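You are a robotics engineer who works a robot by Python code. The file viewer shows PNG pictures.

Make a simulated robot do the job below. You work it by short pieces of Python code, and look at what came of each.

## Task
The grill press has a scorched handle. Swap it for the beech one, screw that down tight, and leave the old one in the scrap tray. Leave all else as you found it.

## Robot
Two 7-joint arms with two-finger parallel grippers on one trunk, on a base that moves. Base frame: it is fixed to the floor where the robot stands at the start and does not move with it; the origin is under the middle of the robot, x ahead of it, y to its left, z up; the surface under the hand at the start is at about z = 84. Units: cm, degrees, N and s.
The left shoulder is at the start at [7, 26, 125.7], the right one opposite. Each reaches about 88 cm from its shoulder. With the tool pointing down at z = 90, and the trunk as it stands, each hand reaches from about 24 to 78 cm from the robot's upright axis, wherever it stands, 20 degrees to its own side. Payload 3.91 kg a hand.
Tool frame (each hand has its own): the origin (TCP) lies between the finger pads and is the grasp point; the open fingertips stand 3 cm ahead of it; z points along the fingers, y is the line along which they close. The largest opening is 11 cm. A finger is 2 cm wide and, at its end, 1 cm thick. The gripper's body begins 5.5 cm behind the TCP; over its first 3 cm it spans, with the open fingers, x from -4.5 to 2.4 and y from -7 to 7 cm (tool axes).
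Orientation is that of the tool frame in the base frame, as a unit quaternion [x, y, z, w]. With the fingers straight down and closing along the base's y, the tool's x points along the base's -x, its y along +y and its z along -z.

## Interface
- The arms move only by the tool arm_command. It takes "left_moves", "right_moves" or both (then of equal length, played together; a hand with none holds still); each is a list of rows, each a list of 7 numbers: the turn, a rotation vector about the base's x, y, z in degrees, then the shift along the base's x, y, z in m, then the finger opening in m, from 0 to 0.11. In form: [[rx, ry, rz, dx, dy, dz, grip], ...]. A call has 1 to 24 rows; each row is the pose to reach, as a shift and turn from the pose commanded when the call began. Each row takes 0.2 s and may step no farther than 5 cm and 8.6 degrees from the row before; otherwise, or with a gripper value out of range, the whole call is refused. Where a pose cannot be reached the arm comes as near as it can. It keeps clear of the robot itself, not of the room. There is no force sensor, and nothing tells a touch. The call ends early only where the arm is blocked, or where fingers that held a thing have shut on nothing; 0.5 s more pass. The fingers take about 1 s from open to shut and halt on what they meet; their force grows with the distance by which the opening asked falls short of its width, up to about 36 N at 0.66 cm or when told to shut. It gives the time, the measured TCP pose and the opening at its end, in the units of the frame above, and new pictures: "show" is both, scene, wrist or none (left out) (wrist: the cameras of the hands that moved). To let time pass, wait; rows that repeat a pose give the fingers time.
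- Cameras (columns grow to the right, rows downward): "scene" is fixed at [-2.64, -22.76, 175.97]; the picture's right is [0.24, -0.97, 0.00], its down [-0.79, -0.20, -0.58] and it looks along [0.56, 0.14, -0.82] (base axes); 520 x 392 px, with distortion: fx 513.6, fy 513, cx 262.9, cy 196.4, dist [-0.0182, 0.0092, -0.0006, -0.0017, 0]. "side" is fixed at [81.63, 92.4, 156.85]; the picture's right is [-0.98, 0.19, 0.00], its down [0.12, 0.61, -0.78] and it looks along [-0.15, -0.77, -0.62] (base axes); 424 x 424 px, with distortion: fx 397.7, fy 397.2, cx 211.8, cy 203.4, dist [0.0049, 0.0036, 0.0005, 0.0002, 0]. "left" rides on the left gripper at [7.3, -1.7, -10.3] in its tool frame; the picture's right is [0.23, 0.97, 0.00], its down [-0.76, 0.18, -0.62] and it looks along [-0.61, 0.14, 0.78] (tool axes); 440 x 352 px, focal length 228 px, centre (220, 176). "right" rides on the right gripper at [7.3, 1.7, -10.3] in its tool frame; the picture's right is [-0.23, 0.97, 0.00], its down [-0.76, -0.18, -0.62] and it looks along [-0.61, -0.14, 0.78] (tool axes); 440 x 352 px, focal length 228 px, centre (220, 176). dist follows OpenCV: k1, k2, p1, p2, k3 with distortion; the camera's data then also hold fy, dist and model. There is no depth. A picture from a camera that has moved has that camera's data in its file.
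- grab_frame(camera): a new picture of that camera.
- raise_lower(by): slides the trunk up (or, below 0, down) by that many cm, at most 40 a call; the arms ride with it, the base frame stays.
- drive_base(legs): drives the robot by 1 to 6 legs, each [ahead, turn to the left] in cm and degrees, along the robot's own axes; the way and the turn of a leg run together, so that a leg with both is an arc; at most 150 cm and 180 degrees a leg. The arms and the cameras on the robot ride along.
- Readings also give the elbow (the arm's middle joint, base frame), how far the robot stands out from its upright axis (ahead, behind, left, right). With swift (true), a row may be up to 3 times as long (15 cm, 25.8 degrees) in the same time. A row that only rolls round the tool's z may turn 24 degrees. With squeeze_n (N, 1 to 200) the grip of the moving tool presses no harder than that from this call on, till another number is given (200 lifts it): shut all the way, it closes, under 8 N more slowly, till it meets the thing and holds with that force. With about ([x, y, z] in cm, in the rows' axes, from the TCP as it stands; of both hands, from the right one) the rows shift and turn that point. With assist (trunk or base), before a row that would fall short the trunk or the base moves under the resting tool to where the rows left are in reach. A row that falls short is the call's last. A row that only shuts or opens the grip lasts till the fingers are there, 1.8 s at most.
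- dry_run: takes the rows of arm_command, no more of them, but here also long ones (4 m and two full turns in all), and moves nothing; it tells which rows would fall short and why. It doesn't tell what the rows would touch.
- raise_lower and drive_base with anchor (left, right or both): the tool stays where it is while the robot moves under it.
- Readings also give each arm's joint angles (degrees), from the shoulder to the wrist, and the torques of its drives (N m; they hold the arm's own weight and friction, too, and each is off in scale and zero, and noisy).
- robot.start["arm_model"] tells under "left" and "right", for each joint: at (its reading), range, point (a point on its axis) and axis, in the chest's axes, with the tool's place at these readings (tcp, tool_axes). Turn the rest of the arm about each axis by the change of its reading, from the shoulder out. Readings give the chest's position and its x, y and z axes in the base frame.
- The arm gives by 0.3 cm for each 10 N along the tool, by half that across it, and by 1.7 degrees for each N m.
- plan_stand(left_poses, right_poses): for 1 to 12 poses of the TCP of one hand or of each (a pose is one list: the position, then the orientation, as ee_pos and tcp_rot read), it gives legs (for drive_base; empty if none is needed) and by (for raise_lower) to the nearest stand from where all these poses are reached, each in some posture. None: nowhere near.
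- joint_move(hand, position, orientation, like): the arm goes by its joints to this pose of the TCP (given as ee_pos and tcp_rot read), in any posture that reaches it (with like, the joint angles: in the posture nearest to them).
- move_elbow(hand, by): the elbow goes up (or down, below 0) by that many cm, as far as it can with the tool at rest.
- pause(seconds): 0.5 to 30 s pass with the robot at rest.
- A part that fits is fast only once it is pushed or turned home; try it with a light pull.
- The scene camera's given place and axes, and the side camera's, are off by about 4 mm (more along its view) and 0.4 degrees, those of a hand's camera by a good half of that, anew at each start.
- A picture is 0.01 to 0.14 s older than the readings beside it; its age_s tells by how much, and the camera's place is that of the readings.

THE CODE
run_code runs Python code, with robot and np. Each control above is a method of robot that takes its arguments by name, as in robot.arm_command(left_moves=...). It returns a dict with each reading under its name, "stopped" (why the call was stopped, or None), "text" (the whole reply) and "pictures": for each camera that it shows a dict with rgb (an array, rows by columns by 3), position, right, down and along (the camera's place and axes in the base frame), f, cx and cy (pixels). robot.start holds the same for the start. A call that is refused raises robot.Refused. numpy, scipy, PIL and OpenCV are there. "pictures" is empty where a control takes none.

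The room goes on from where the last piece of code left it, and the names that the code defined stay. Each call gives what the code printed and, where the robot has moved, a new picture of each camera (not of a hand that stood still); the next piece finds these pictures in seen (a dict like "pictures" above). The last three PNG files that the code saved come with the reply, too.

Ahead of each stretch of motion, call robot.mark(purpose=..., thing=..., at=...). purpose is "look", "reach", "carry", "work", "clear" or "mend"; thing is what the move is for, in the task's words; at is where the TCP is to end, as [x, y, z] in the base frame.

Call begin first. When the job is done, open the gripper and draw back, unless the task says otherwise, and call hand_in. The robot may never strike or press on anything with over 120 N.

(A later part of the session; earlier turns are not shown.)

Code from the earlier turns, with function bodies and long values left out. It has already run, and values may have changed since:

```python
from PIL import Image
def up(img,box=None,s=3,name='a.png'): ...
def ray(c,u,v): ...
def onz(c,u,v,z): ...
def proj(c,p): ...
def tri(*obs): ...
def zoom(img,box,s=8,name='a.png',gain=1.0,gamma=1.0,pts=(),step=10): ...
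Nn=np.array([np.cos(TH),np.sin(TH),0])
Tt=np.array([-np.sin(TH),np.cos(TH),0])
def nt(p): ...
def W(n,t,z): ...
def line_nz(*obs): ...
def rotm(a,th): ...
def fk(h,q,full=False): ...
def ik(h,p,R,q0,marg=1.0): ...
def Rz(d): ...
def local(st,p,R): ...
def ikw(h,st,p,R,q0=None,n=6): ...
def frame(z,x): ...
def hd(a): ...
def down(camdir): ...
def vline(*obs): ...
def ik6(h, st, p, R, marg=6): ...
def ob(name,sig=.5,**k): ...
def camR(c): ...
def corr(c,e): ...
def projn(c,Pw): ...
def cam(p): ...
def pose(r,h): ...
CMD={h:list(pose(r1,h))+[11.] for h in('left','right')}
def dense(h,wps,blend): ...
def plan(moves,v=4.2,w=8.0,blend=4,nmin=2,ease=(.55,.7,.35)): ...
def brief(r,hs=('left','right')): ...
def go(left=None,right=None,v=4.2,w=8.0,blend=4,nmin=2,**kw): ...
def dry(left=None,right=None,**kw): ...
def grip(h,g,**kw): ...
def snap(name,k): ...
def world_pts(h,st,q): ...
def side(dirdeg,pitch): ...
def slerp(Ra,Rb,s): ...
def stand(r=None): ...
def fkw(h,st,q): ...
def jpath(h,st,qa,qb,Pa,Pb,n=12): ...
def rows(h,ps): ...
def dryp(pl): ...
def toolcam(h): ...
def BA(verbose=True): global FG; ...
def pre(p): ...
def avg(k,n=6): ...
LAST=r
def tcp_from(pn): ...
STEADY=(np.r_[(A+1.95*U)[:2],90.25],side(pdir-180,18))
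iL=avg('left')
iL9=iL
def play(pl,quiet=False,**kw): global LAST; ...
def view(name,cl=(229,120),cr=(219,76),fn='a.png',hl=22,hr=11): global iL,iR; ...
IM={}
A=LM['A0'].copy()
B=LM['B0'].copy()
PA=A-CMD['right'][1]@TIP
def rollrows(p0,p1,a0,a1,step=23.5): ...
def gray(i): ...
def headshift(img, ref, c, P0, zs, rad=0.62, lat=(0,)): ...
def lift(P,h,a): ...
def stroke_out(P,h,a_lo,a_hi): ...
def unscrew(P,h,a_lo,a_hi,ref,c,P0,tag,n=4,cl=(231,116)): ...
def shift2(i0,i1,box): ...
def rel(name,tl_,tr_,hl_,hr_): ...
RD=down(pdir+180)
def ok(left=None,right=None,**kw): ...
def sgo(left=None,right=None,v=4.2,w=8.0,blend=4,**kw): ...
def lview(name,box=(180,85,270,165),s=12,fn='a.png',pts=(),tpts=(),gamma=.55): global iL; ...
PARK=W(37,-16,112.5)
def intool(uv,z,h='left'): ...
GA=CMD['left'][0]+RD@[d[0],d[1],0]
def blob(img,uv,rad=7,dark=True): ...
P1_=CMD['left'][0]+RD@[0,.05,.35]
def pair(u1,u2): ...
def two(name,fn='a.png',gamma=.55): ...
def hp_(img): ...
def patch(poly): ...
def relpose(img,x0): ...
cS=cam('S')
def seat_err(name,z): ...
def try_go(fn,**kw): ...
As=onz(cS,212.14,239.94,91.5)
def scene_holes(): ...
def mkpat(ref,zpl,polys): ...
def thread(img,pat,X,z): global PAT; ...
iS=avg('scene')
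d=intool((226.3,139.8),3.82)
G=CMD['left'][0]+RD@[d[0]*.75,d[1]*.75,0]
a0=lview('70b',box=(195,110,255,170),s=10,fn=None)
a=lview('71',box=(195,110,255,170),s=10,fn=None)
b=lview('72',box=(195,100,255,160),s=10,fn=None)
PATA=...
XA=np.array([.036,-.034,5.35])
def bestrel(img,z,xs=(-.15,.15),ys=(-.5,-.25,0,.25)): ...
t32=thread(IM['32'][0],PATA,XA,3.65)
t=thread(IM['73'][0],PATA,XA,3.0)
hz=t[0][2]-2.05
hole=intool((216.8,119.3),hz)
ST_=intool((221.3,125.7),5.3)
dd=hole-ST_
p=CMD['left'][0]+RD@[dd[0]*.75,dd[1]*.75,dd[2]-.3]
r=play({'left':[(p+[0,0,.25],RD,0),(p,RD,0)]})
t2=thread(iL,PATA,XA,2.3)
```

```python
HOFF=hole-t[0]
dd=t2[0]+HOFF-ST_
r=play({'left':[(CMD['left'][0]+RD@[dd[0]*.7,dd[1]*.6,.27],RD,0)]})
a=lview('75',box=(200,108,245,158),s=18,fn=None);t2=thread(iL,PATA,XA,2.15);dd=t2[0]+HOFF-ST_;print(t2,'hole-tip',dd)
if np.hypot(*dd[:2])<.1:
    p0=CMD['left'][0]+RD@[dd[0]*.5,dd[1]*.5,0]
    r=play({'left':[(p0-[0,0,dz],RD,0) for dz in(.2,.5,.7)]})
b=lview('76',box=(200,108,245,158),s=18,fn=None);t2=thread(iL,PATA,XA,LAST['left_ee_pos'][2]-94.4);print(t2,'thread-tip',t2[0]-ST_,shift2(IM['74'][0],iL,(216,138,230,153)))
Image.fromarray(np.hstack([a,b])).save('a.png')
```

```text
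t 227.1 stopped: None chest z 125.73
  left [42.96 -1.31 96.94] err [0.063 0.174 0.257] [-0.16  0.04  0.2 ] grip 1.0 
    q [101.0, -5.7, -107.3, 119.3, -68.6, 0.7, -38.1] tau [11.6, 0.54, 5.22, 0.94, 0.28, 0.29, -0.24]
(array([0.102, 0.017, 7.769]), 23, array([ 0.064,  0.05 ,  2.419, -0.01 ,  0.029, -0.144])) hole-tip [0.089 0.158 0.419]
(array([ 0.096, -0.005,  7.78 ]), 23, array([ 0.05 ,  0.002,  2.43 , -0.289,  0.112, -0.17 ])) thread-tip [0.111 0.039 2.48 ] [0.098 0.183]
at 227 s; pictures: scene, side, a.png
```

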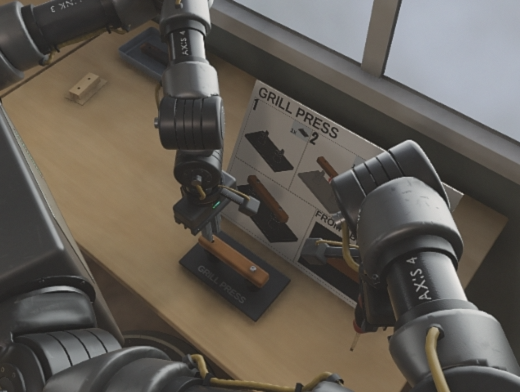

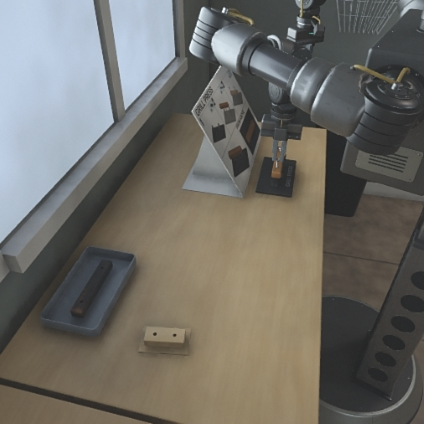

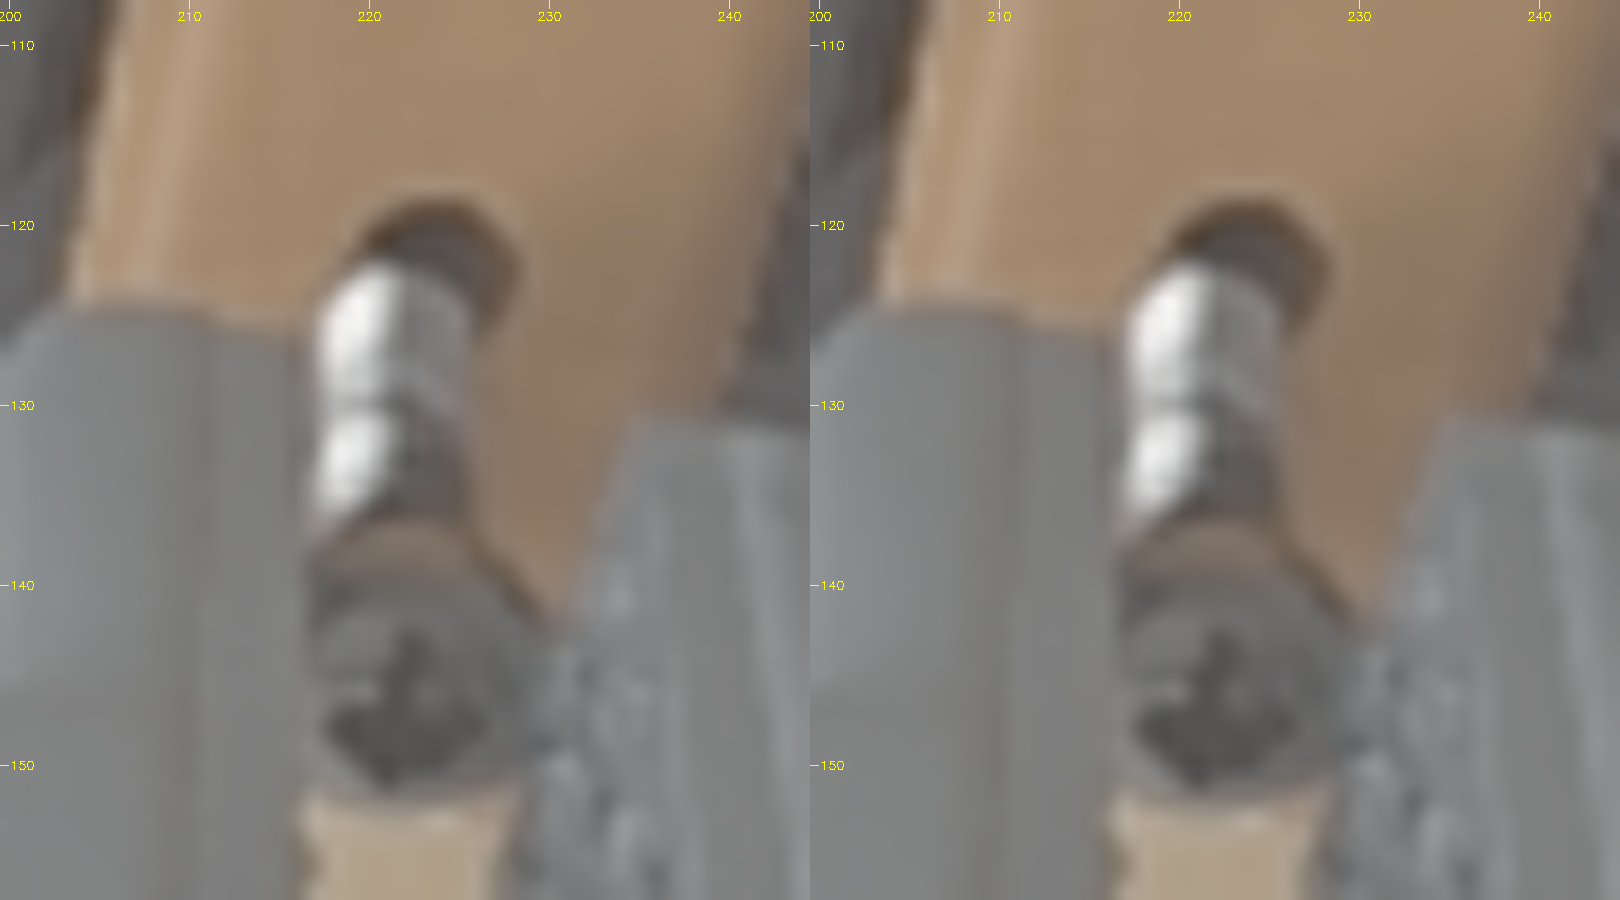

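```python
robot.mark(purpose='mend',thing='screw',at=list(map(float,CMD['left'][0]+[0,0,.35])))
ST_=intool((221.3,126.2),5.3);print(ST_,intool((223.8,122.7),5.7)-ST_)
p0=CMD['left'][0].copy()
r=play({'left':[(p0+RD@[.03,.06,-.36],RD,0)]})
lview('77',box=(200,108,245,158),s=18);t2=thread(iL,PATA,XA,2.55);dd=t2[0]+HOFF-ST_;print(t2,'hole-tip',dd)
```

```text
[-0.054 -0.035  5.3  ] [0.127 0.163 0.4  ]
t 227.8 stopped: None chest z 125.72
  left [42.7  -1.41 96.98] err [-0.13   0.075 -0.063] [-0.16  0.04  0.2 ] grip 1.0 
    q [101.3, -5.9, -107.0, 119.5, -68.7, 1.0, -37.7] tau [13.42, 0.86, 7.22, 0.88, 0.1, 0.58, -0.14]
(array([ 0.062, -0.148,  7.982]), 22, array([ 0.013, -0.125,  2.632, -0.115,  0.136, -0.117])) hole-tip [ 0.087 -0.016  0.632]
at 228 s; pictures: scene, side, a.png
```

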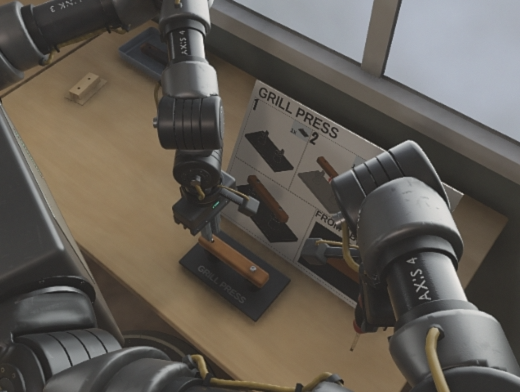

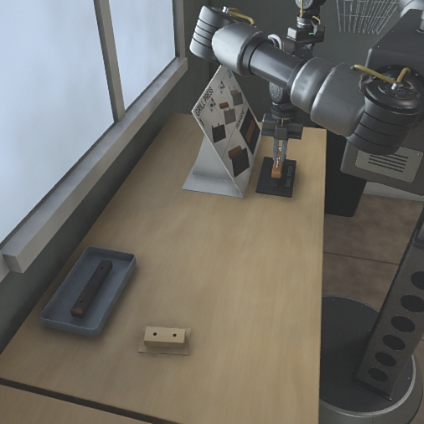

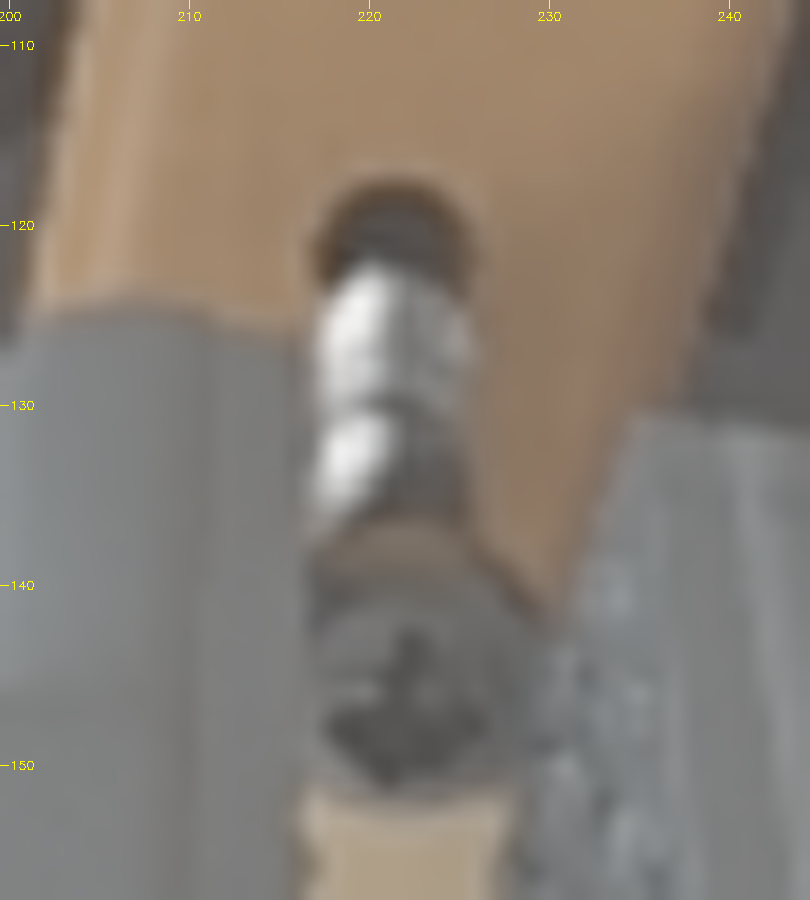

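```python
robot.mark(purpose='carry',thing='screw',at=list(map(float,GA)))
p0=CMD['left'][0]+RD@[.08,0,0]
r=play({'left':[(p0-[0,0,dz],RD,0) for dz in(.05,.3,.6)]})
lview('78',box=(200,108,245,158),s=18);t2=thread(iL,PATA,XA,LAST['left_ee_pos'][2]-94.4);print(t2,'thread-tip',t2[0]-ST_,shift2(IM['77'][0],iL,(216,138,230,153)))
```

```text
t 229.0 stopped: None chest z 125.72
  left [42.85 -1.48 96.52] err [0.054 0.078 0.077] [-0.1  -0.06  0.2 ] grip 1.0 
    q [100.6, -6.1, -107.6, 118.8, -68.6, 0.4, -38.3] tau [12.97, 1.41, 6.9, 1.45, 0.23, 0.35, -0.15]
(array([-0.1  , -0.039,  7.465]), 22, array([-0.147, -0.014,  2.115, -0.101,  0.114, -0.147])) thread-tip [-0.046 -0.004  2.165] [ 0.005 -0.005]
at 229 s; pictures: scene, left, side, a.png
```

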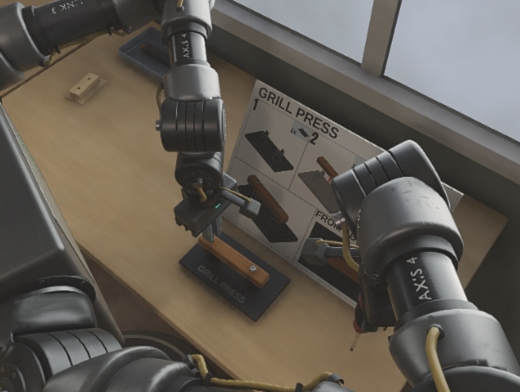

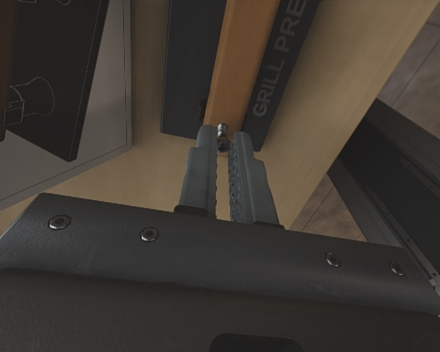

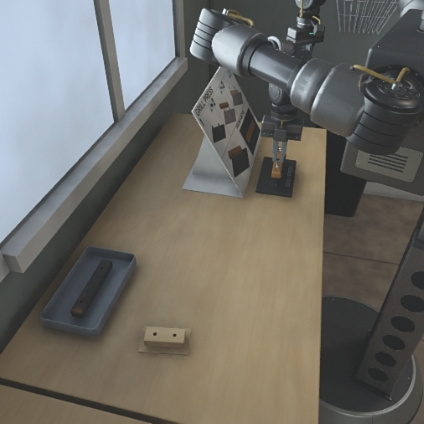

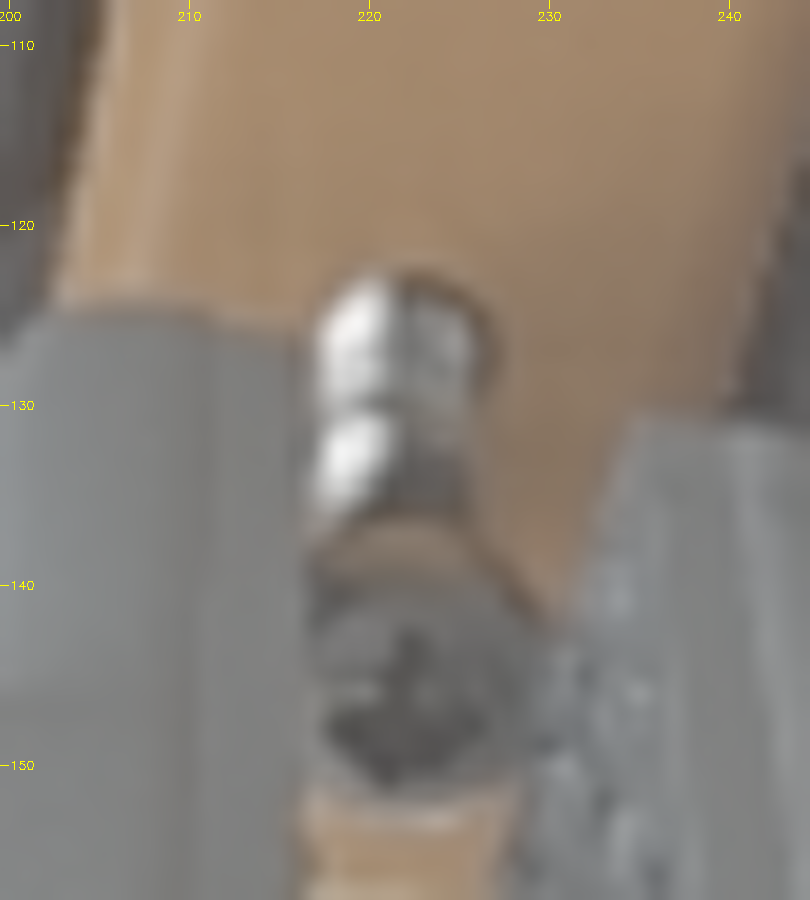

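```python
p0=CMD['left'][0].copy()
r=play({'left':[(p0+RD@[-.02,.01,dz],RD,0) for dz in(.2,.55,.9)]})
lview('79',fn=None);t2=thread(iL,PATA,XA,LAST['left_ee_pos'][2]-94.4);dd=t2[0]-ST_;print(t2[1],'thread-tip',dd,shift2(IM['77'][0],iL,(216,138,230,153)))
if dd[2]<1.5:
    p0=CMD['left'][0].copy()
    r=play({'left':[(p0+RD@[dd[0]*.6,dd[1]*.6,dd[2]*s],RD,0) for s in(.35,.7,.95)]})
    lview('80',fn=None);t2=thread(iL,PATA,XA,LAST['left_ee_pos'][2]-94.4);dd=t2[0]-ST_;print(t2[1],'thread-tip',dd,shift2(IM['77'][0],iL,(216,138,230,153)))
zoom(iL,(195,100,255,160),16,'a.png',gamma=.55);
```

```text
t 230.0 stopped: None chest z 125.72
  left [42.82 -1.5  95.6 ] err [0.024 0.036 0.057] [-0.1  -0.06  0.2 ] grip 1.0 
    q [99.6, -6.1, -108.4, 118.5, -68.4, -0.7, -38.6] tau [12.9, 1.17, 6.68, 1.15, 0.18, 0.42, -0.2]
15 thread-tip [ 0.071 -0.008  1.303] [0.003 0.016]
t 230.8 stopped: None chest z 125.74
  left [42.87 -1.52 94.59] err [0.088 0.056 0.285] [-0.25 -0.03  0.3 ] grip 1.01 
    q [98.3, -6.4, -109.4, 117.9, -68.2, -2.2, -39.1] tau [11.31, 1.41, 4.42, 1.73, -0.01, 0.93, -0.21]
12 thread-tip [ 0.021 -0.026  0.289] [-0.137 -1.403]
at 231 s; pictures: scene, left, side, a.png
```

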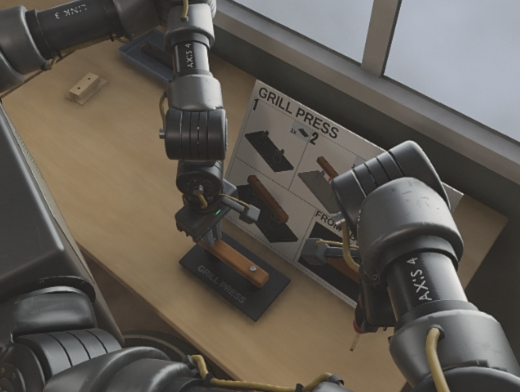

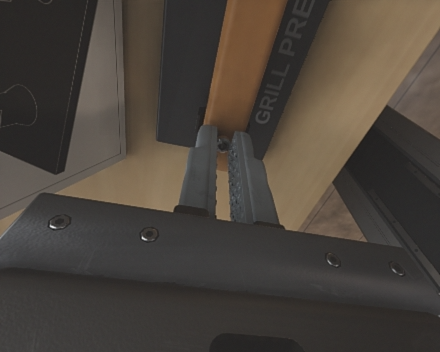

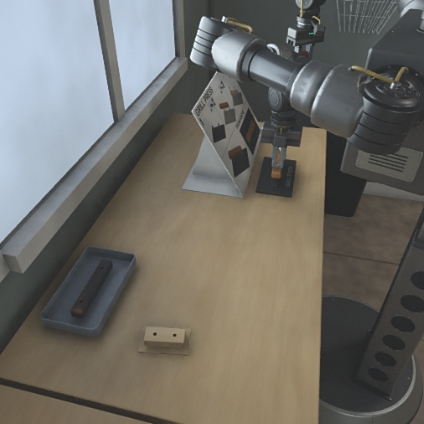

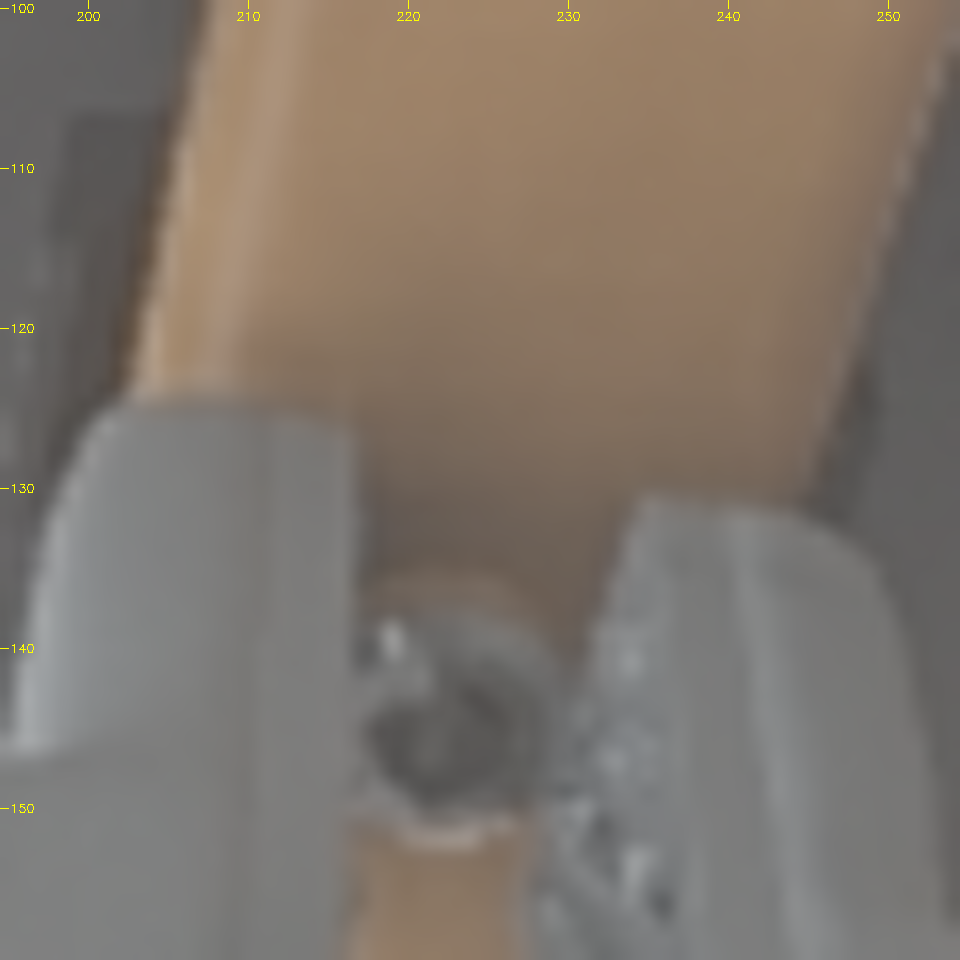

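```python
robot.mark(purpose='clear',thing='screw',at=list(map(float,CMD['left'][0])))
grip('left',2.4)
lview('81',fn=None);t2=thread(iL,PATA,XA,0);print(t2)
t3=thread(IM['30'][0],PATA,XA,1.6);print(t3)
Image.fromarray(np.hstack([zoom(IM[k][0],(200,115,245,160),14,None,gamma=.55,step=5) for k in('30','81','67')])).save('a.png')
zoom(avg('scene'),(190,215,280,295),12,'b.png',gamma=.7);
```

```text
t 231.6 stopped: None chest z 125.72
  left [42.81 -1.39 94.5 ] err [0.028 0.186 0.195] [-0.22  0.13  0.3 ] grip 2.4 
    q [98.0, -6.4, -109.6, 117.8, -68.1, -2.4, -39.2] tau [13.46, 0.3, 6.86, 1.34, 0.1, 0.54, -0.19]
(array([ 0.013, -0.033,  5.377]), 11, array([-0.024,  0.005,  0.027,  0.05 ,  0.01 , -0.084]))
(array([-0.089, -0.129,  6.934]), 30, array([-0.116, -0.091,  1.584,  0.043, -0.093,  0.004]))
at 232 s; pictures: scene, left, side, a.png, b.png
```

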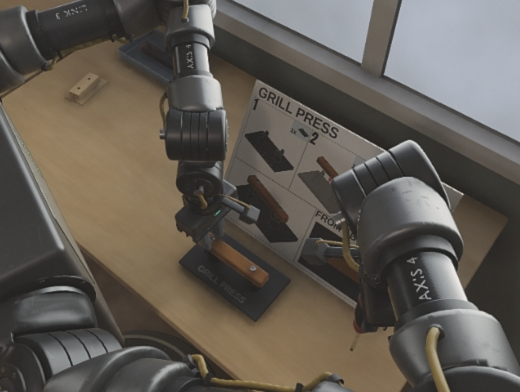

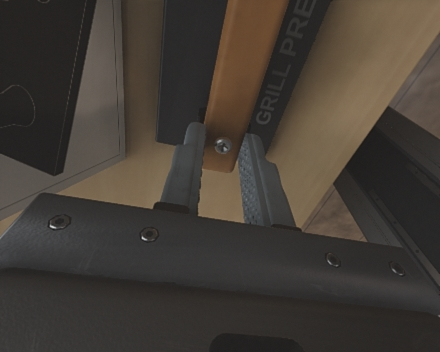

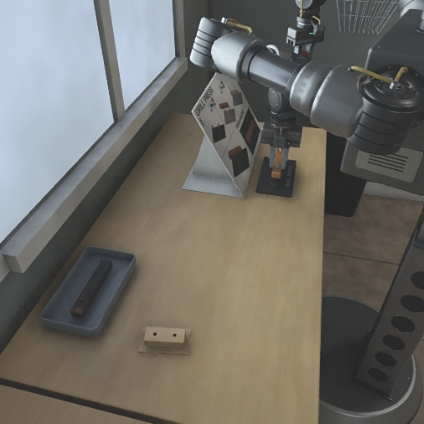

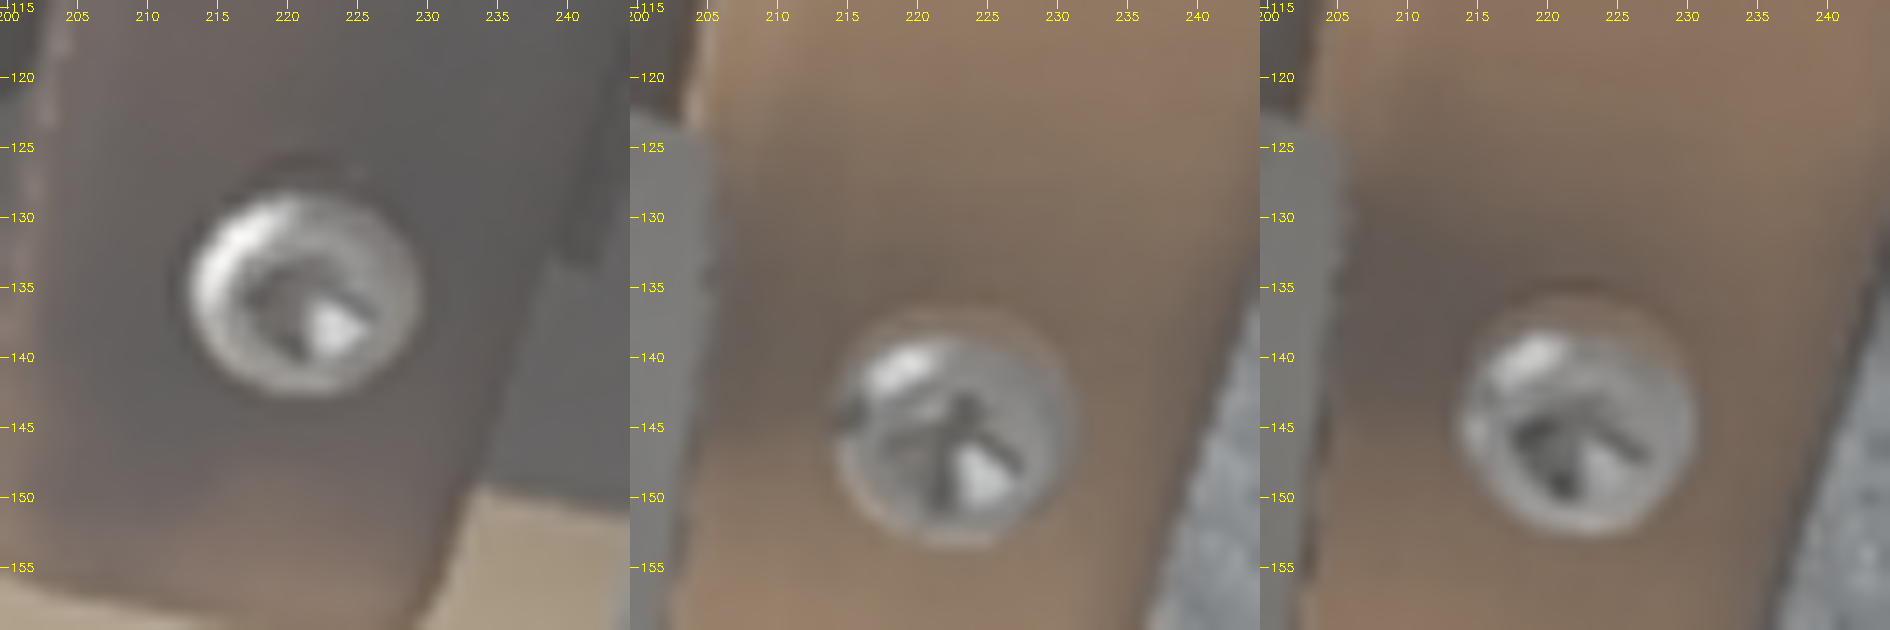

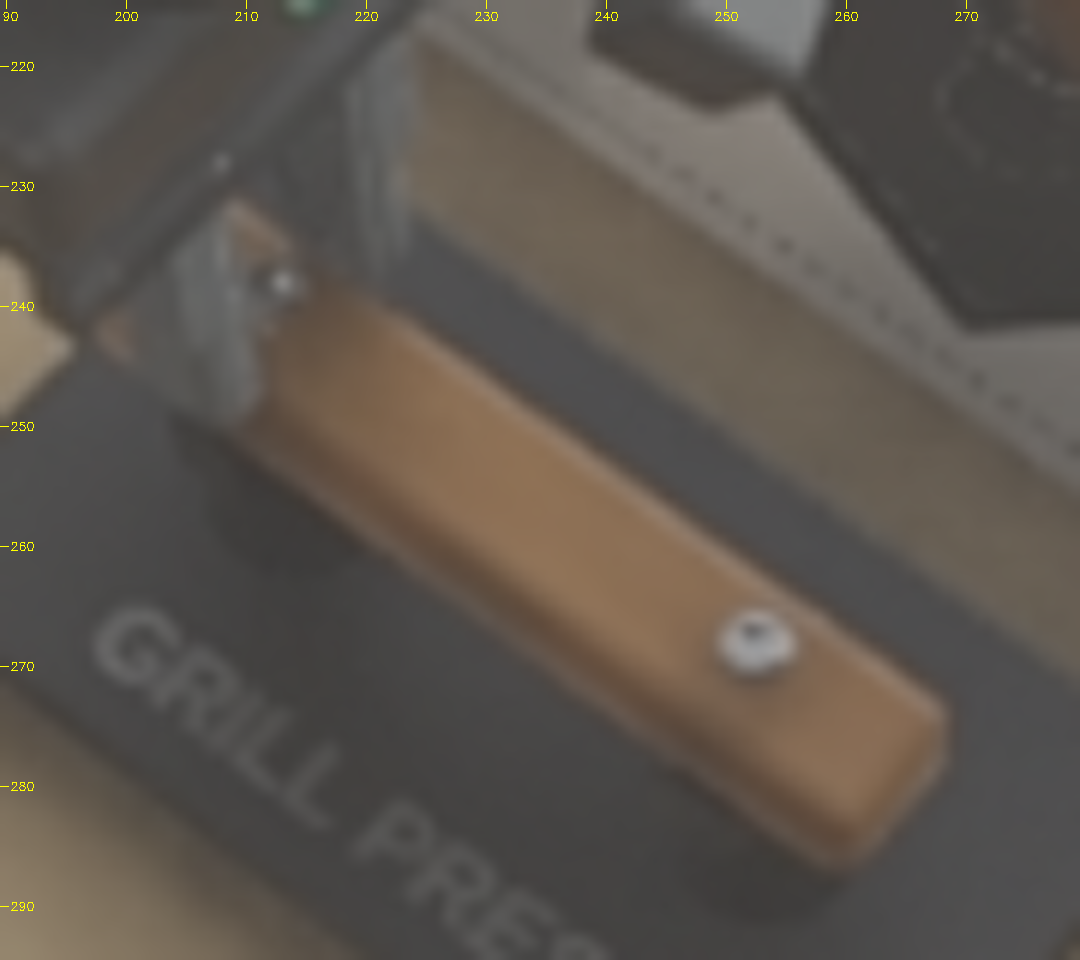

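```python
OFFR=np.array([.2,.05,-.2])
p=CMD['left'][0].copy();SP=STEADY[0]+[.06,.1,.12]
lw=[(p+[0,0,2.2],slerp(RD,STEADY[1],.03),4),(SP+[0,0,3.5],slerp(RD,STEADY[1],.88),5),(SP,STEADY[1],5)]
a0=156.
pr=PA+OFFR+[0,0,.08+.46+.75]
rw=[(PARK+(pr-PARK)*.75+[0,0,1.5],down(146)),(pr+[0,0,1],down(a0)),(pr,down(a0))]
pa=plan({'left':lw},blend=2)['left'];pb=plan({'right':rw},blend=2,v=3.6)['right'];print(len(pa),len(pb))
k=3
pb=[tuple(CMD['right'])]*k+pb;n=max(len(pa),len(pb));pl={'left':pa+[pa[-1]]*(n-len(pa)),'right':pb+[pb[-1]]*(n-len(pb))}
for (p1,R1_,g),(p2,R2,g2) in zip(pl['left'],pl['right']): print(nt(p1+R1_@[8.5,-1.7,-11.5]).round(0),nt(p1+R1_@[0,0,3]).round(1),round(g,1),nt(p2).round(1))
dryp(pl)
```

```text
11 11
[ 41.   9. 108.] [39.6 16.3 92.9] 3.6 [ 37.  -16.  112.5]
[ 41.  10. 109.] [39.6 16.1 93. ] 4.0 [ 37.  -16.  112.5]
[ 41.  12. 109.] [39.5 16.  92.9] 4.2 [ 37.  -16.  112.5]
[ 41.  15. 110.] [39.5 15.9 92.8] 4.4 [ 37.2 -14.1 112.5]
[ 41.  17. 109.] [39.5 15.8 92.7] 4.5 [ 37.4 -10.6 112.4]
[ 41.  19. 109.] [39.5 15.8 92.6] 4.6 [ 37.7  -7.1 112.4]
[ 41.  21. 108.] [39.5 15.7 92.4] 4.8 [ 38.   -3.6 112.3]
[ 41.  23. 107.] [39.5 15.7 92.2] 4.9 [ 38.3  -0.1 112.3]
[ 41.  25. 106.] [39.5 15.8 91.7] 5.0 [ 38.6   3.4 112.2]
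[ 41.  26. 103.] [39.5 15.7 90.4] 5.0 [ 38.8   6.9 112.1]
[ 41.  27. 102.] [39.5 15.7 89.4] 5.0 [ 39.1  10.3 111.9]
[ 41.  27. 102.] [39.5 15.7 89.4] 5.0 [ 39.4  13.8 111.4]
[ 41.  27. 102.] [39.5 15.7 89.4] 5.0 [ 39.6  16.2 111. ]
[ 41.  27. 102.] [39.5 15.7 89.4] 5.0 [ 39.6  16.7 110. ]
14 rows: every row is in reach
at 232 s; pictures: scene, side
```

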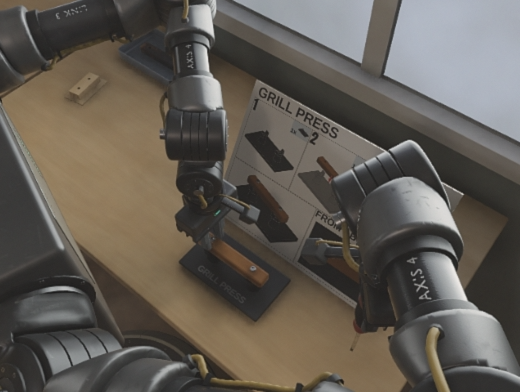

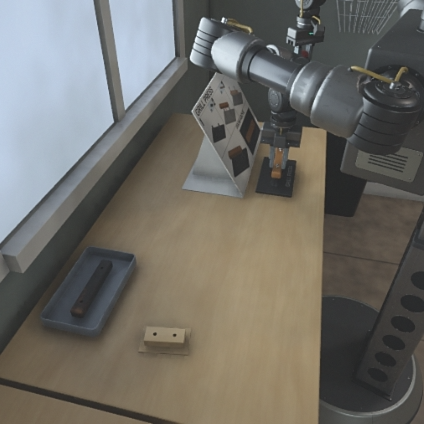

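```python
robot.mark(purpose='reach',thing='screw',at=list(map(float,pr)))
r=play(pl,squeeze_n=200)
view('90',cl=(232,114))
print('plate shift',shift2(iL9,iL,(160,52,195,100)),shift2(iL9,iL,(258,76,276,120)))
Image.fromarray(np.hstack([zoom(x,(140,15,300,205),5.5,None,gamma=.5,gain=1.3) for x in(IM['23_2'][0],iL)])).save('b.png')
```

```text
t 234.9 stopped: None chest z 126.03
  left [43.64  0.37 90.3 ] err [-0.041  0.009 -0.07 ] [-0.29  0.09 -0.16] grip 4.9 
    q [32.9, 41.6, -87.4, 125.6, 2.5, -18.7, -143.3] tau [7.92, 3.39, 4.96, 8.02, 1.8, 1.63, -0.17]
  right [ 42.79  -1.02 110.03] err [-0.187  0.312  0.028] [-0.42  0.21  0.1 ] grip 2.87 
    q [124.0, -1.5, -103.1, 124.3, -59.5, 20.4, -162.0] tau [16.69, 2.94, 6.4, -2.17, -0.12, 0.17, -0.03]
plate shift [-1.553  1.809] [-1.24  1.51]
at 235 s; pictures: scene, right, left, side, a.png, b.png
```

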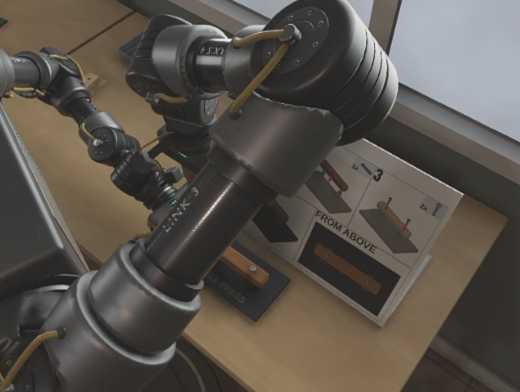

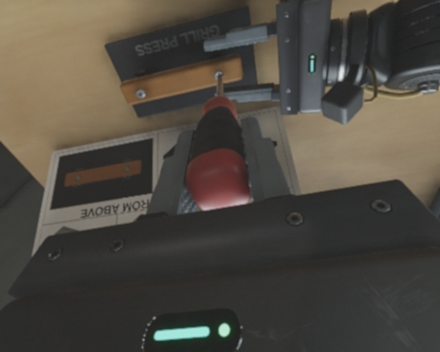

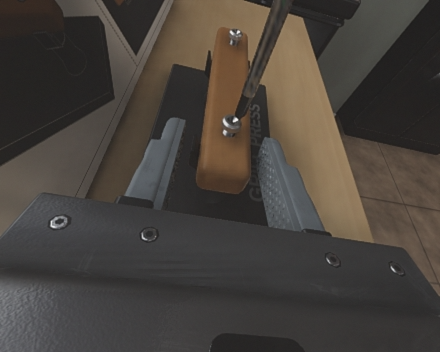

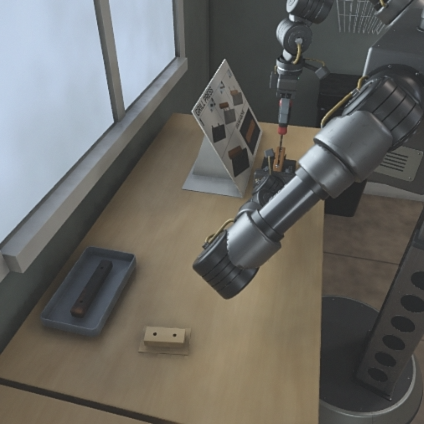

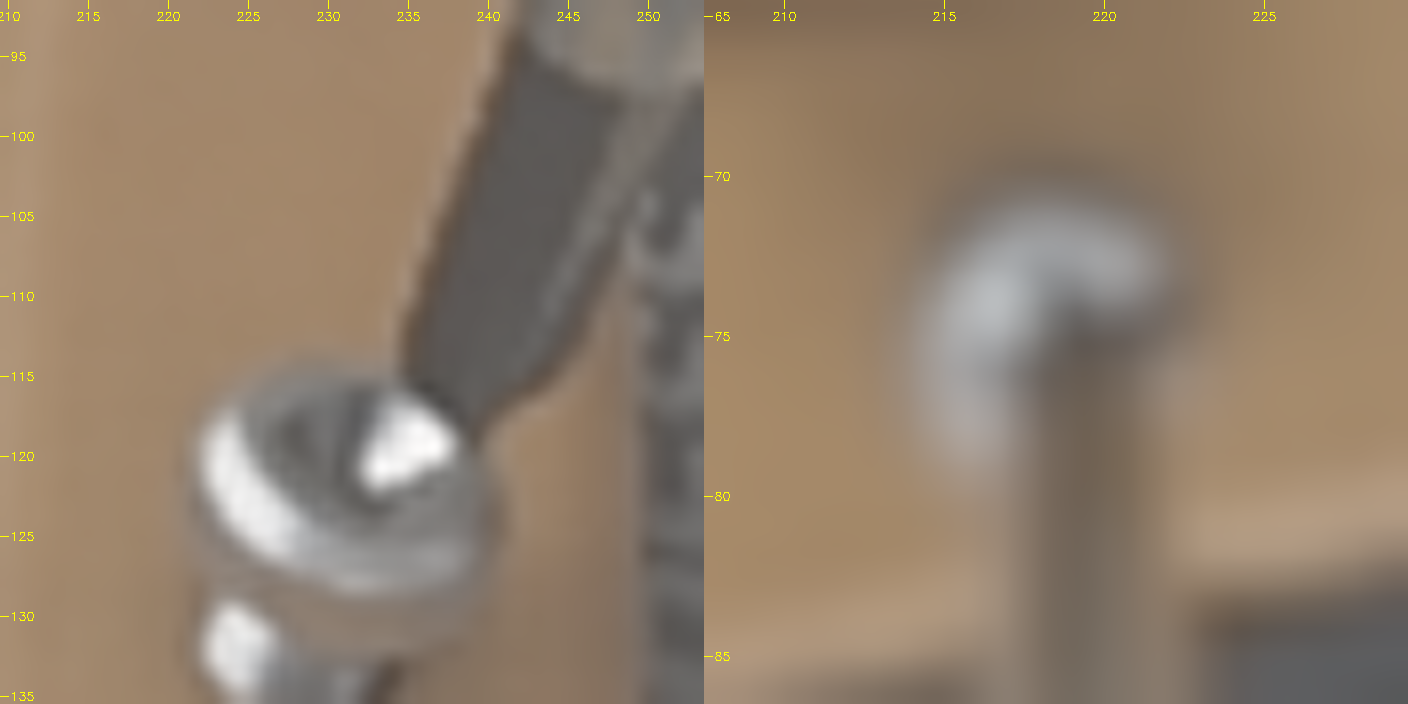

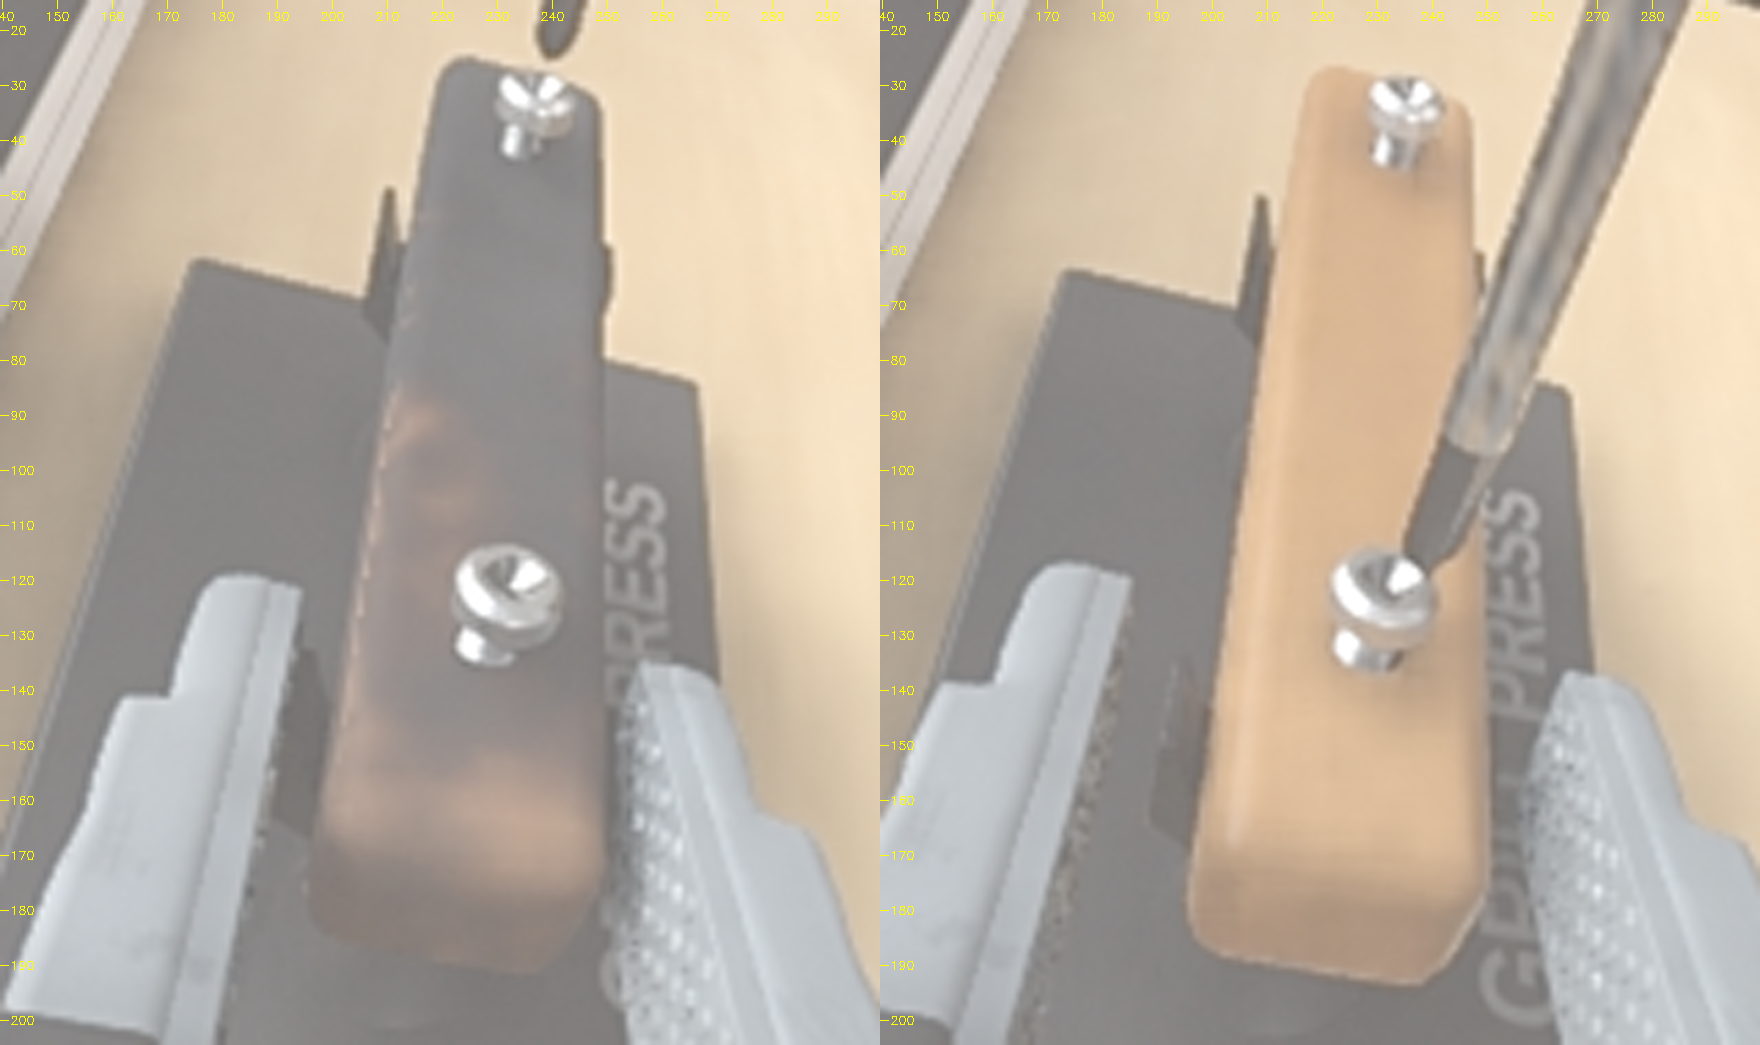

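```python
robot.mark(purpose='reach',thing='grill press',at=list(map(float,SP)))
r=grip('left',0);print(r['left_elbow'])
view('91',cl=(232,114))
def bgshift(img):
    ref=IM['23_2'][0]
    return shift2(ref,img,(165,54,195,85)),shift2(ref,img,(258,76,276,120)),shift2(ref,img,(203,44,213,66))
print(bgshift(iL))
```

```text
t 235.7 stopped: None chest z 126.03
  left [43.68  0.39 90.44] err [-0.001  0.029  0.07 ] [-0.38  0.22 -0.14] grip 3.81 
    q [33.0, 41.6, -87.4, 125.7, 2.5, -18.8, -143.2] tau [7.22, 4.14, 4.92, 7.84, 1.9, 1.36, -0.27]
[68.62, 42.17, 100.5]
(array([-1.152,  2.693]), array([-1.24 ,  2.356]), array([-1.29 ,  2.503]))
at 236 s; pictures: scene, left, side, a.png
```

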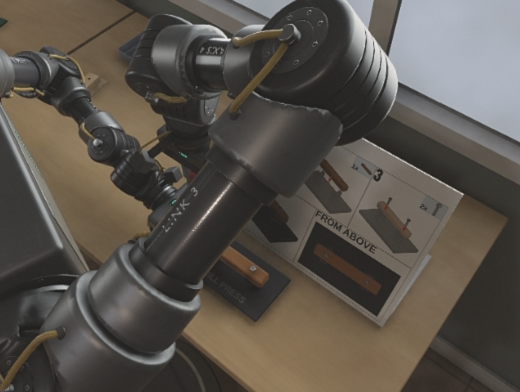

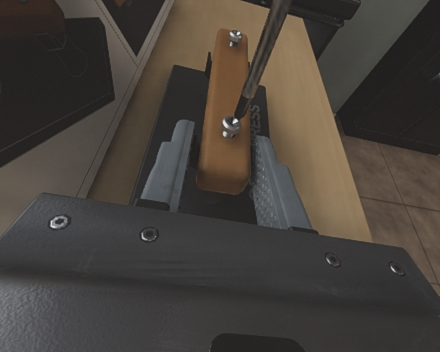

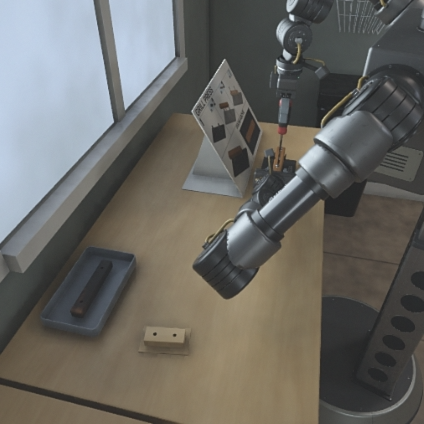

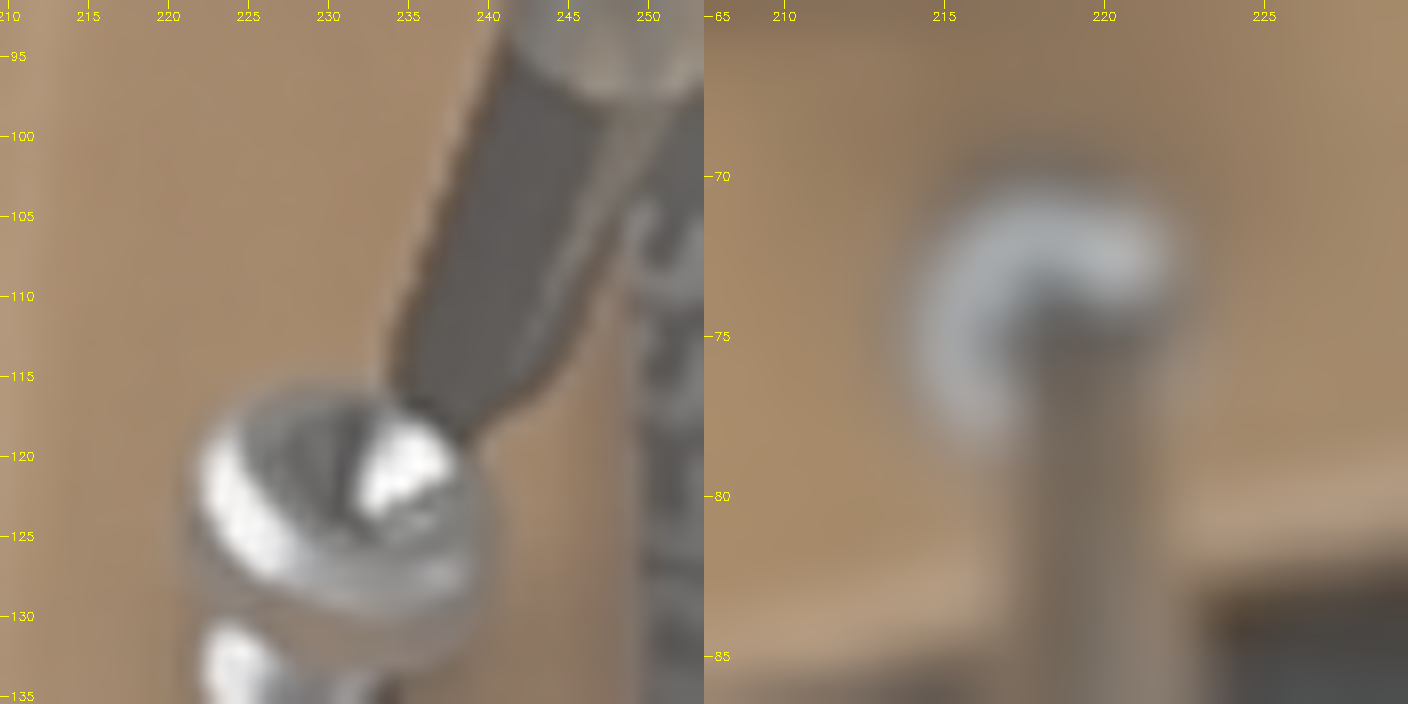

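```python
d=rel('91',(238.6,115.2),(219.6,75),(231,122.3),(218.2,74.6))
PA2=CMD['right'][0]-np.r_[d[:2]*.8,0];PA2[2]=PA[2]+.08-.1;print(PA2,PA)
cL2=cam('L91');A2=onz(cL2,231,122.3,A[2]+.46);B2=onz(cL2,235.2,34,B[2]+.48);print(nt(A2-A),nt(B2-B))
ZD=np.arange(-.7,.2,.005)
def height(which):
    P0,h0=(A2,.46) if which=='A' else (B2,.48)
    z,l,sc=headshift(iL,IM['91'][0],cL2,P0,ZD,rad=.55,lat=np.arange(-.1,.101,.02));return round(h0+z,3),l,sc
hA=.46
robot.mark(purpose='work',thing='screw',at=list(map(float,PA2)))
play({'right':[(PA2+[0,0,hA+dz],down(a0),0) for dz in(.4,0,-.35)]})
i1=view('92',cl=(232,118),fn=None)
```

```text
tip-head (n,t,z) [-0.163  0.219  0.781] [0.05, 0.05] [0.09, 0.09]
[ 43.022  -1.546 108.892] [ 42.777  -1.382 108.912]
[ 0.072 -0.142  0.46 ] [ 0.133 -0.143  0.48 ]
t 236.8 stopped: None chest z 125.95
  right [ 42.95  -1.38 109.44] err [-0.072  0.166  0.438] [-0.47 -0.02 -0.13] grip 2.87 
    q [123.1, -1.4, -103.8, 124.2, -59.6, 19.4, -162.4] tau [13.38, 2.31, 3.91, -0.46, -0.24, -0.02, -0.11]
at 237 s; pictures: scene, right, side
```

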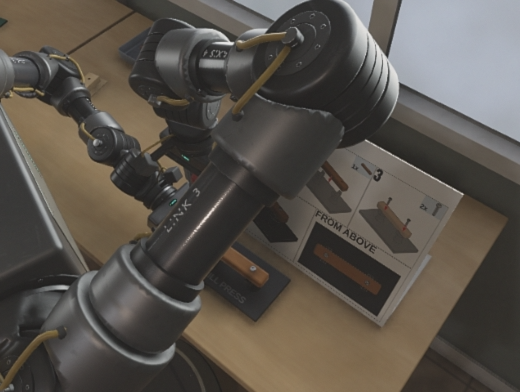

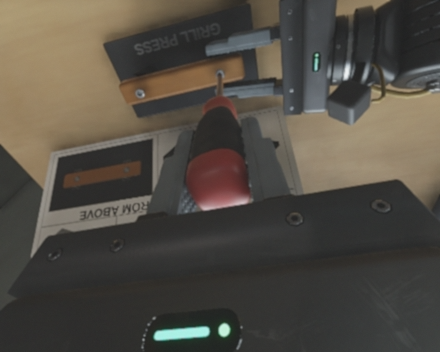

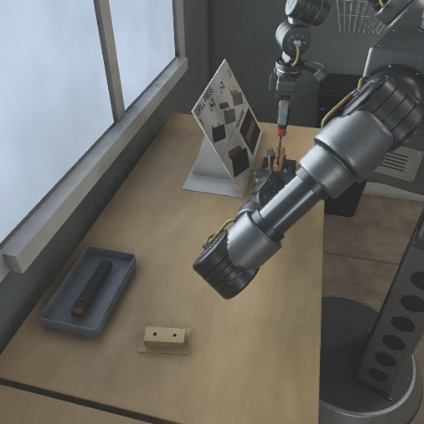

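```python
Image.fromarray(i1).save('a.png');print(height('A'))
```

```text
(np.float64(0.455), np.float64(0.0), 0.988)
at 237 s; pictures: a.png
```

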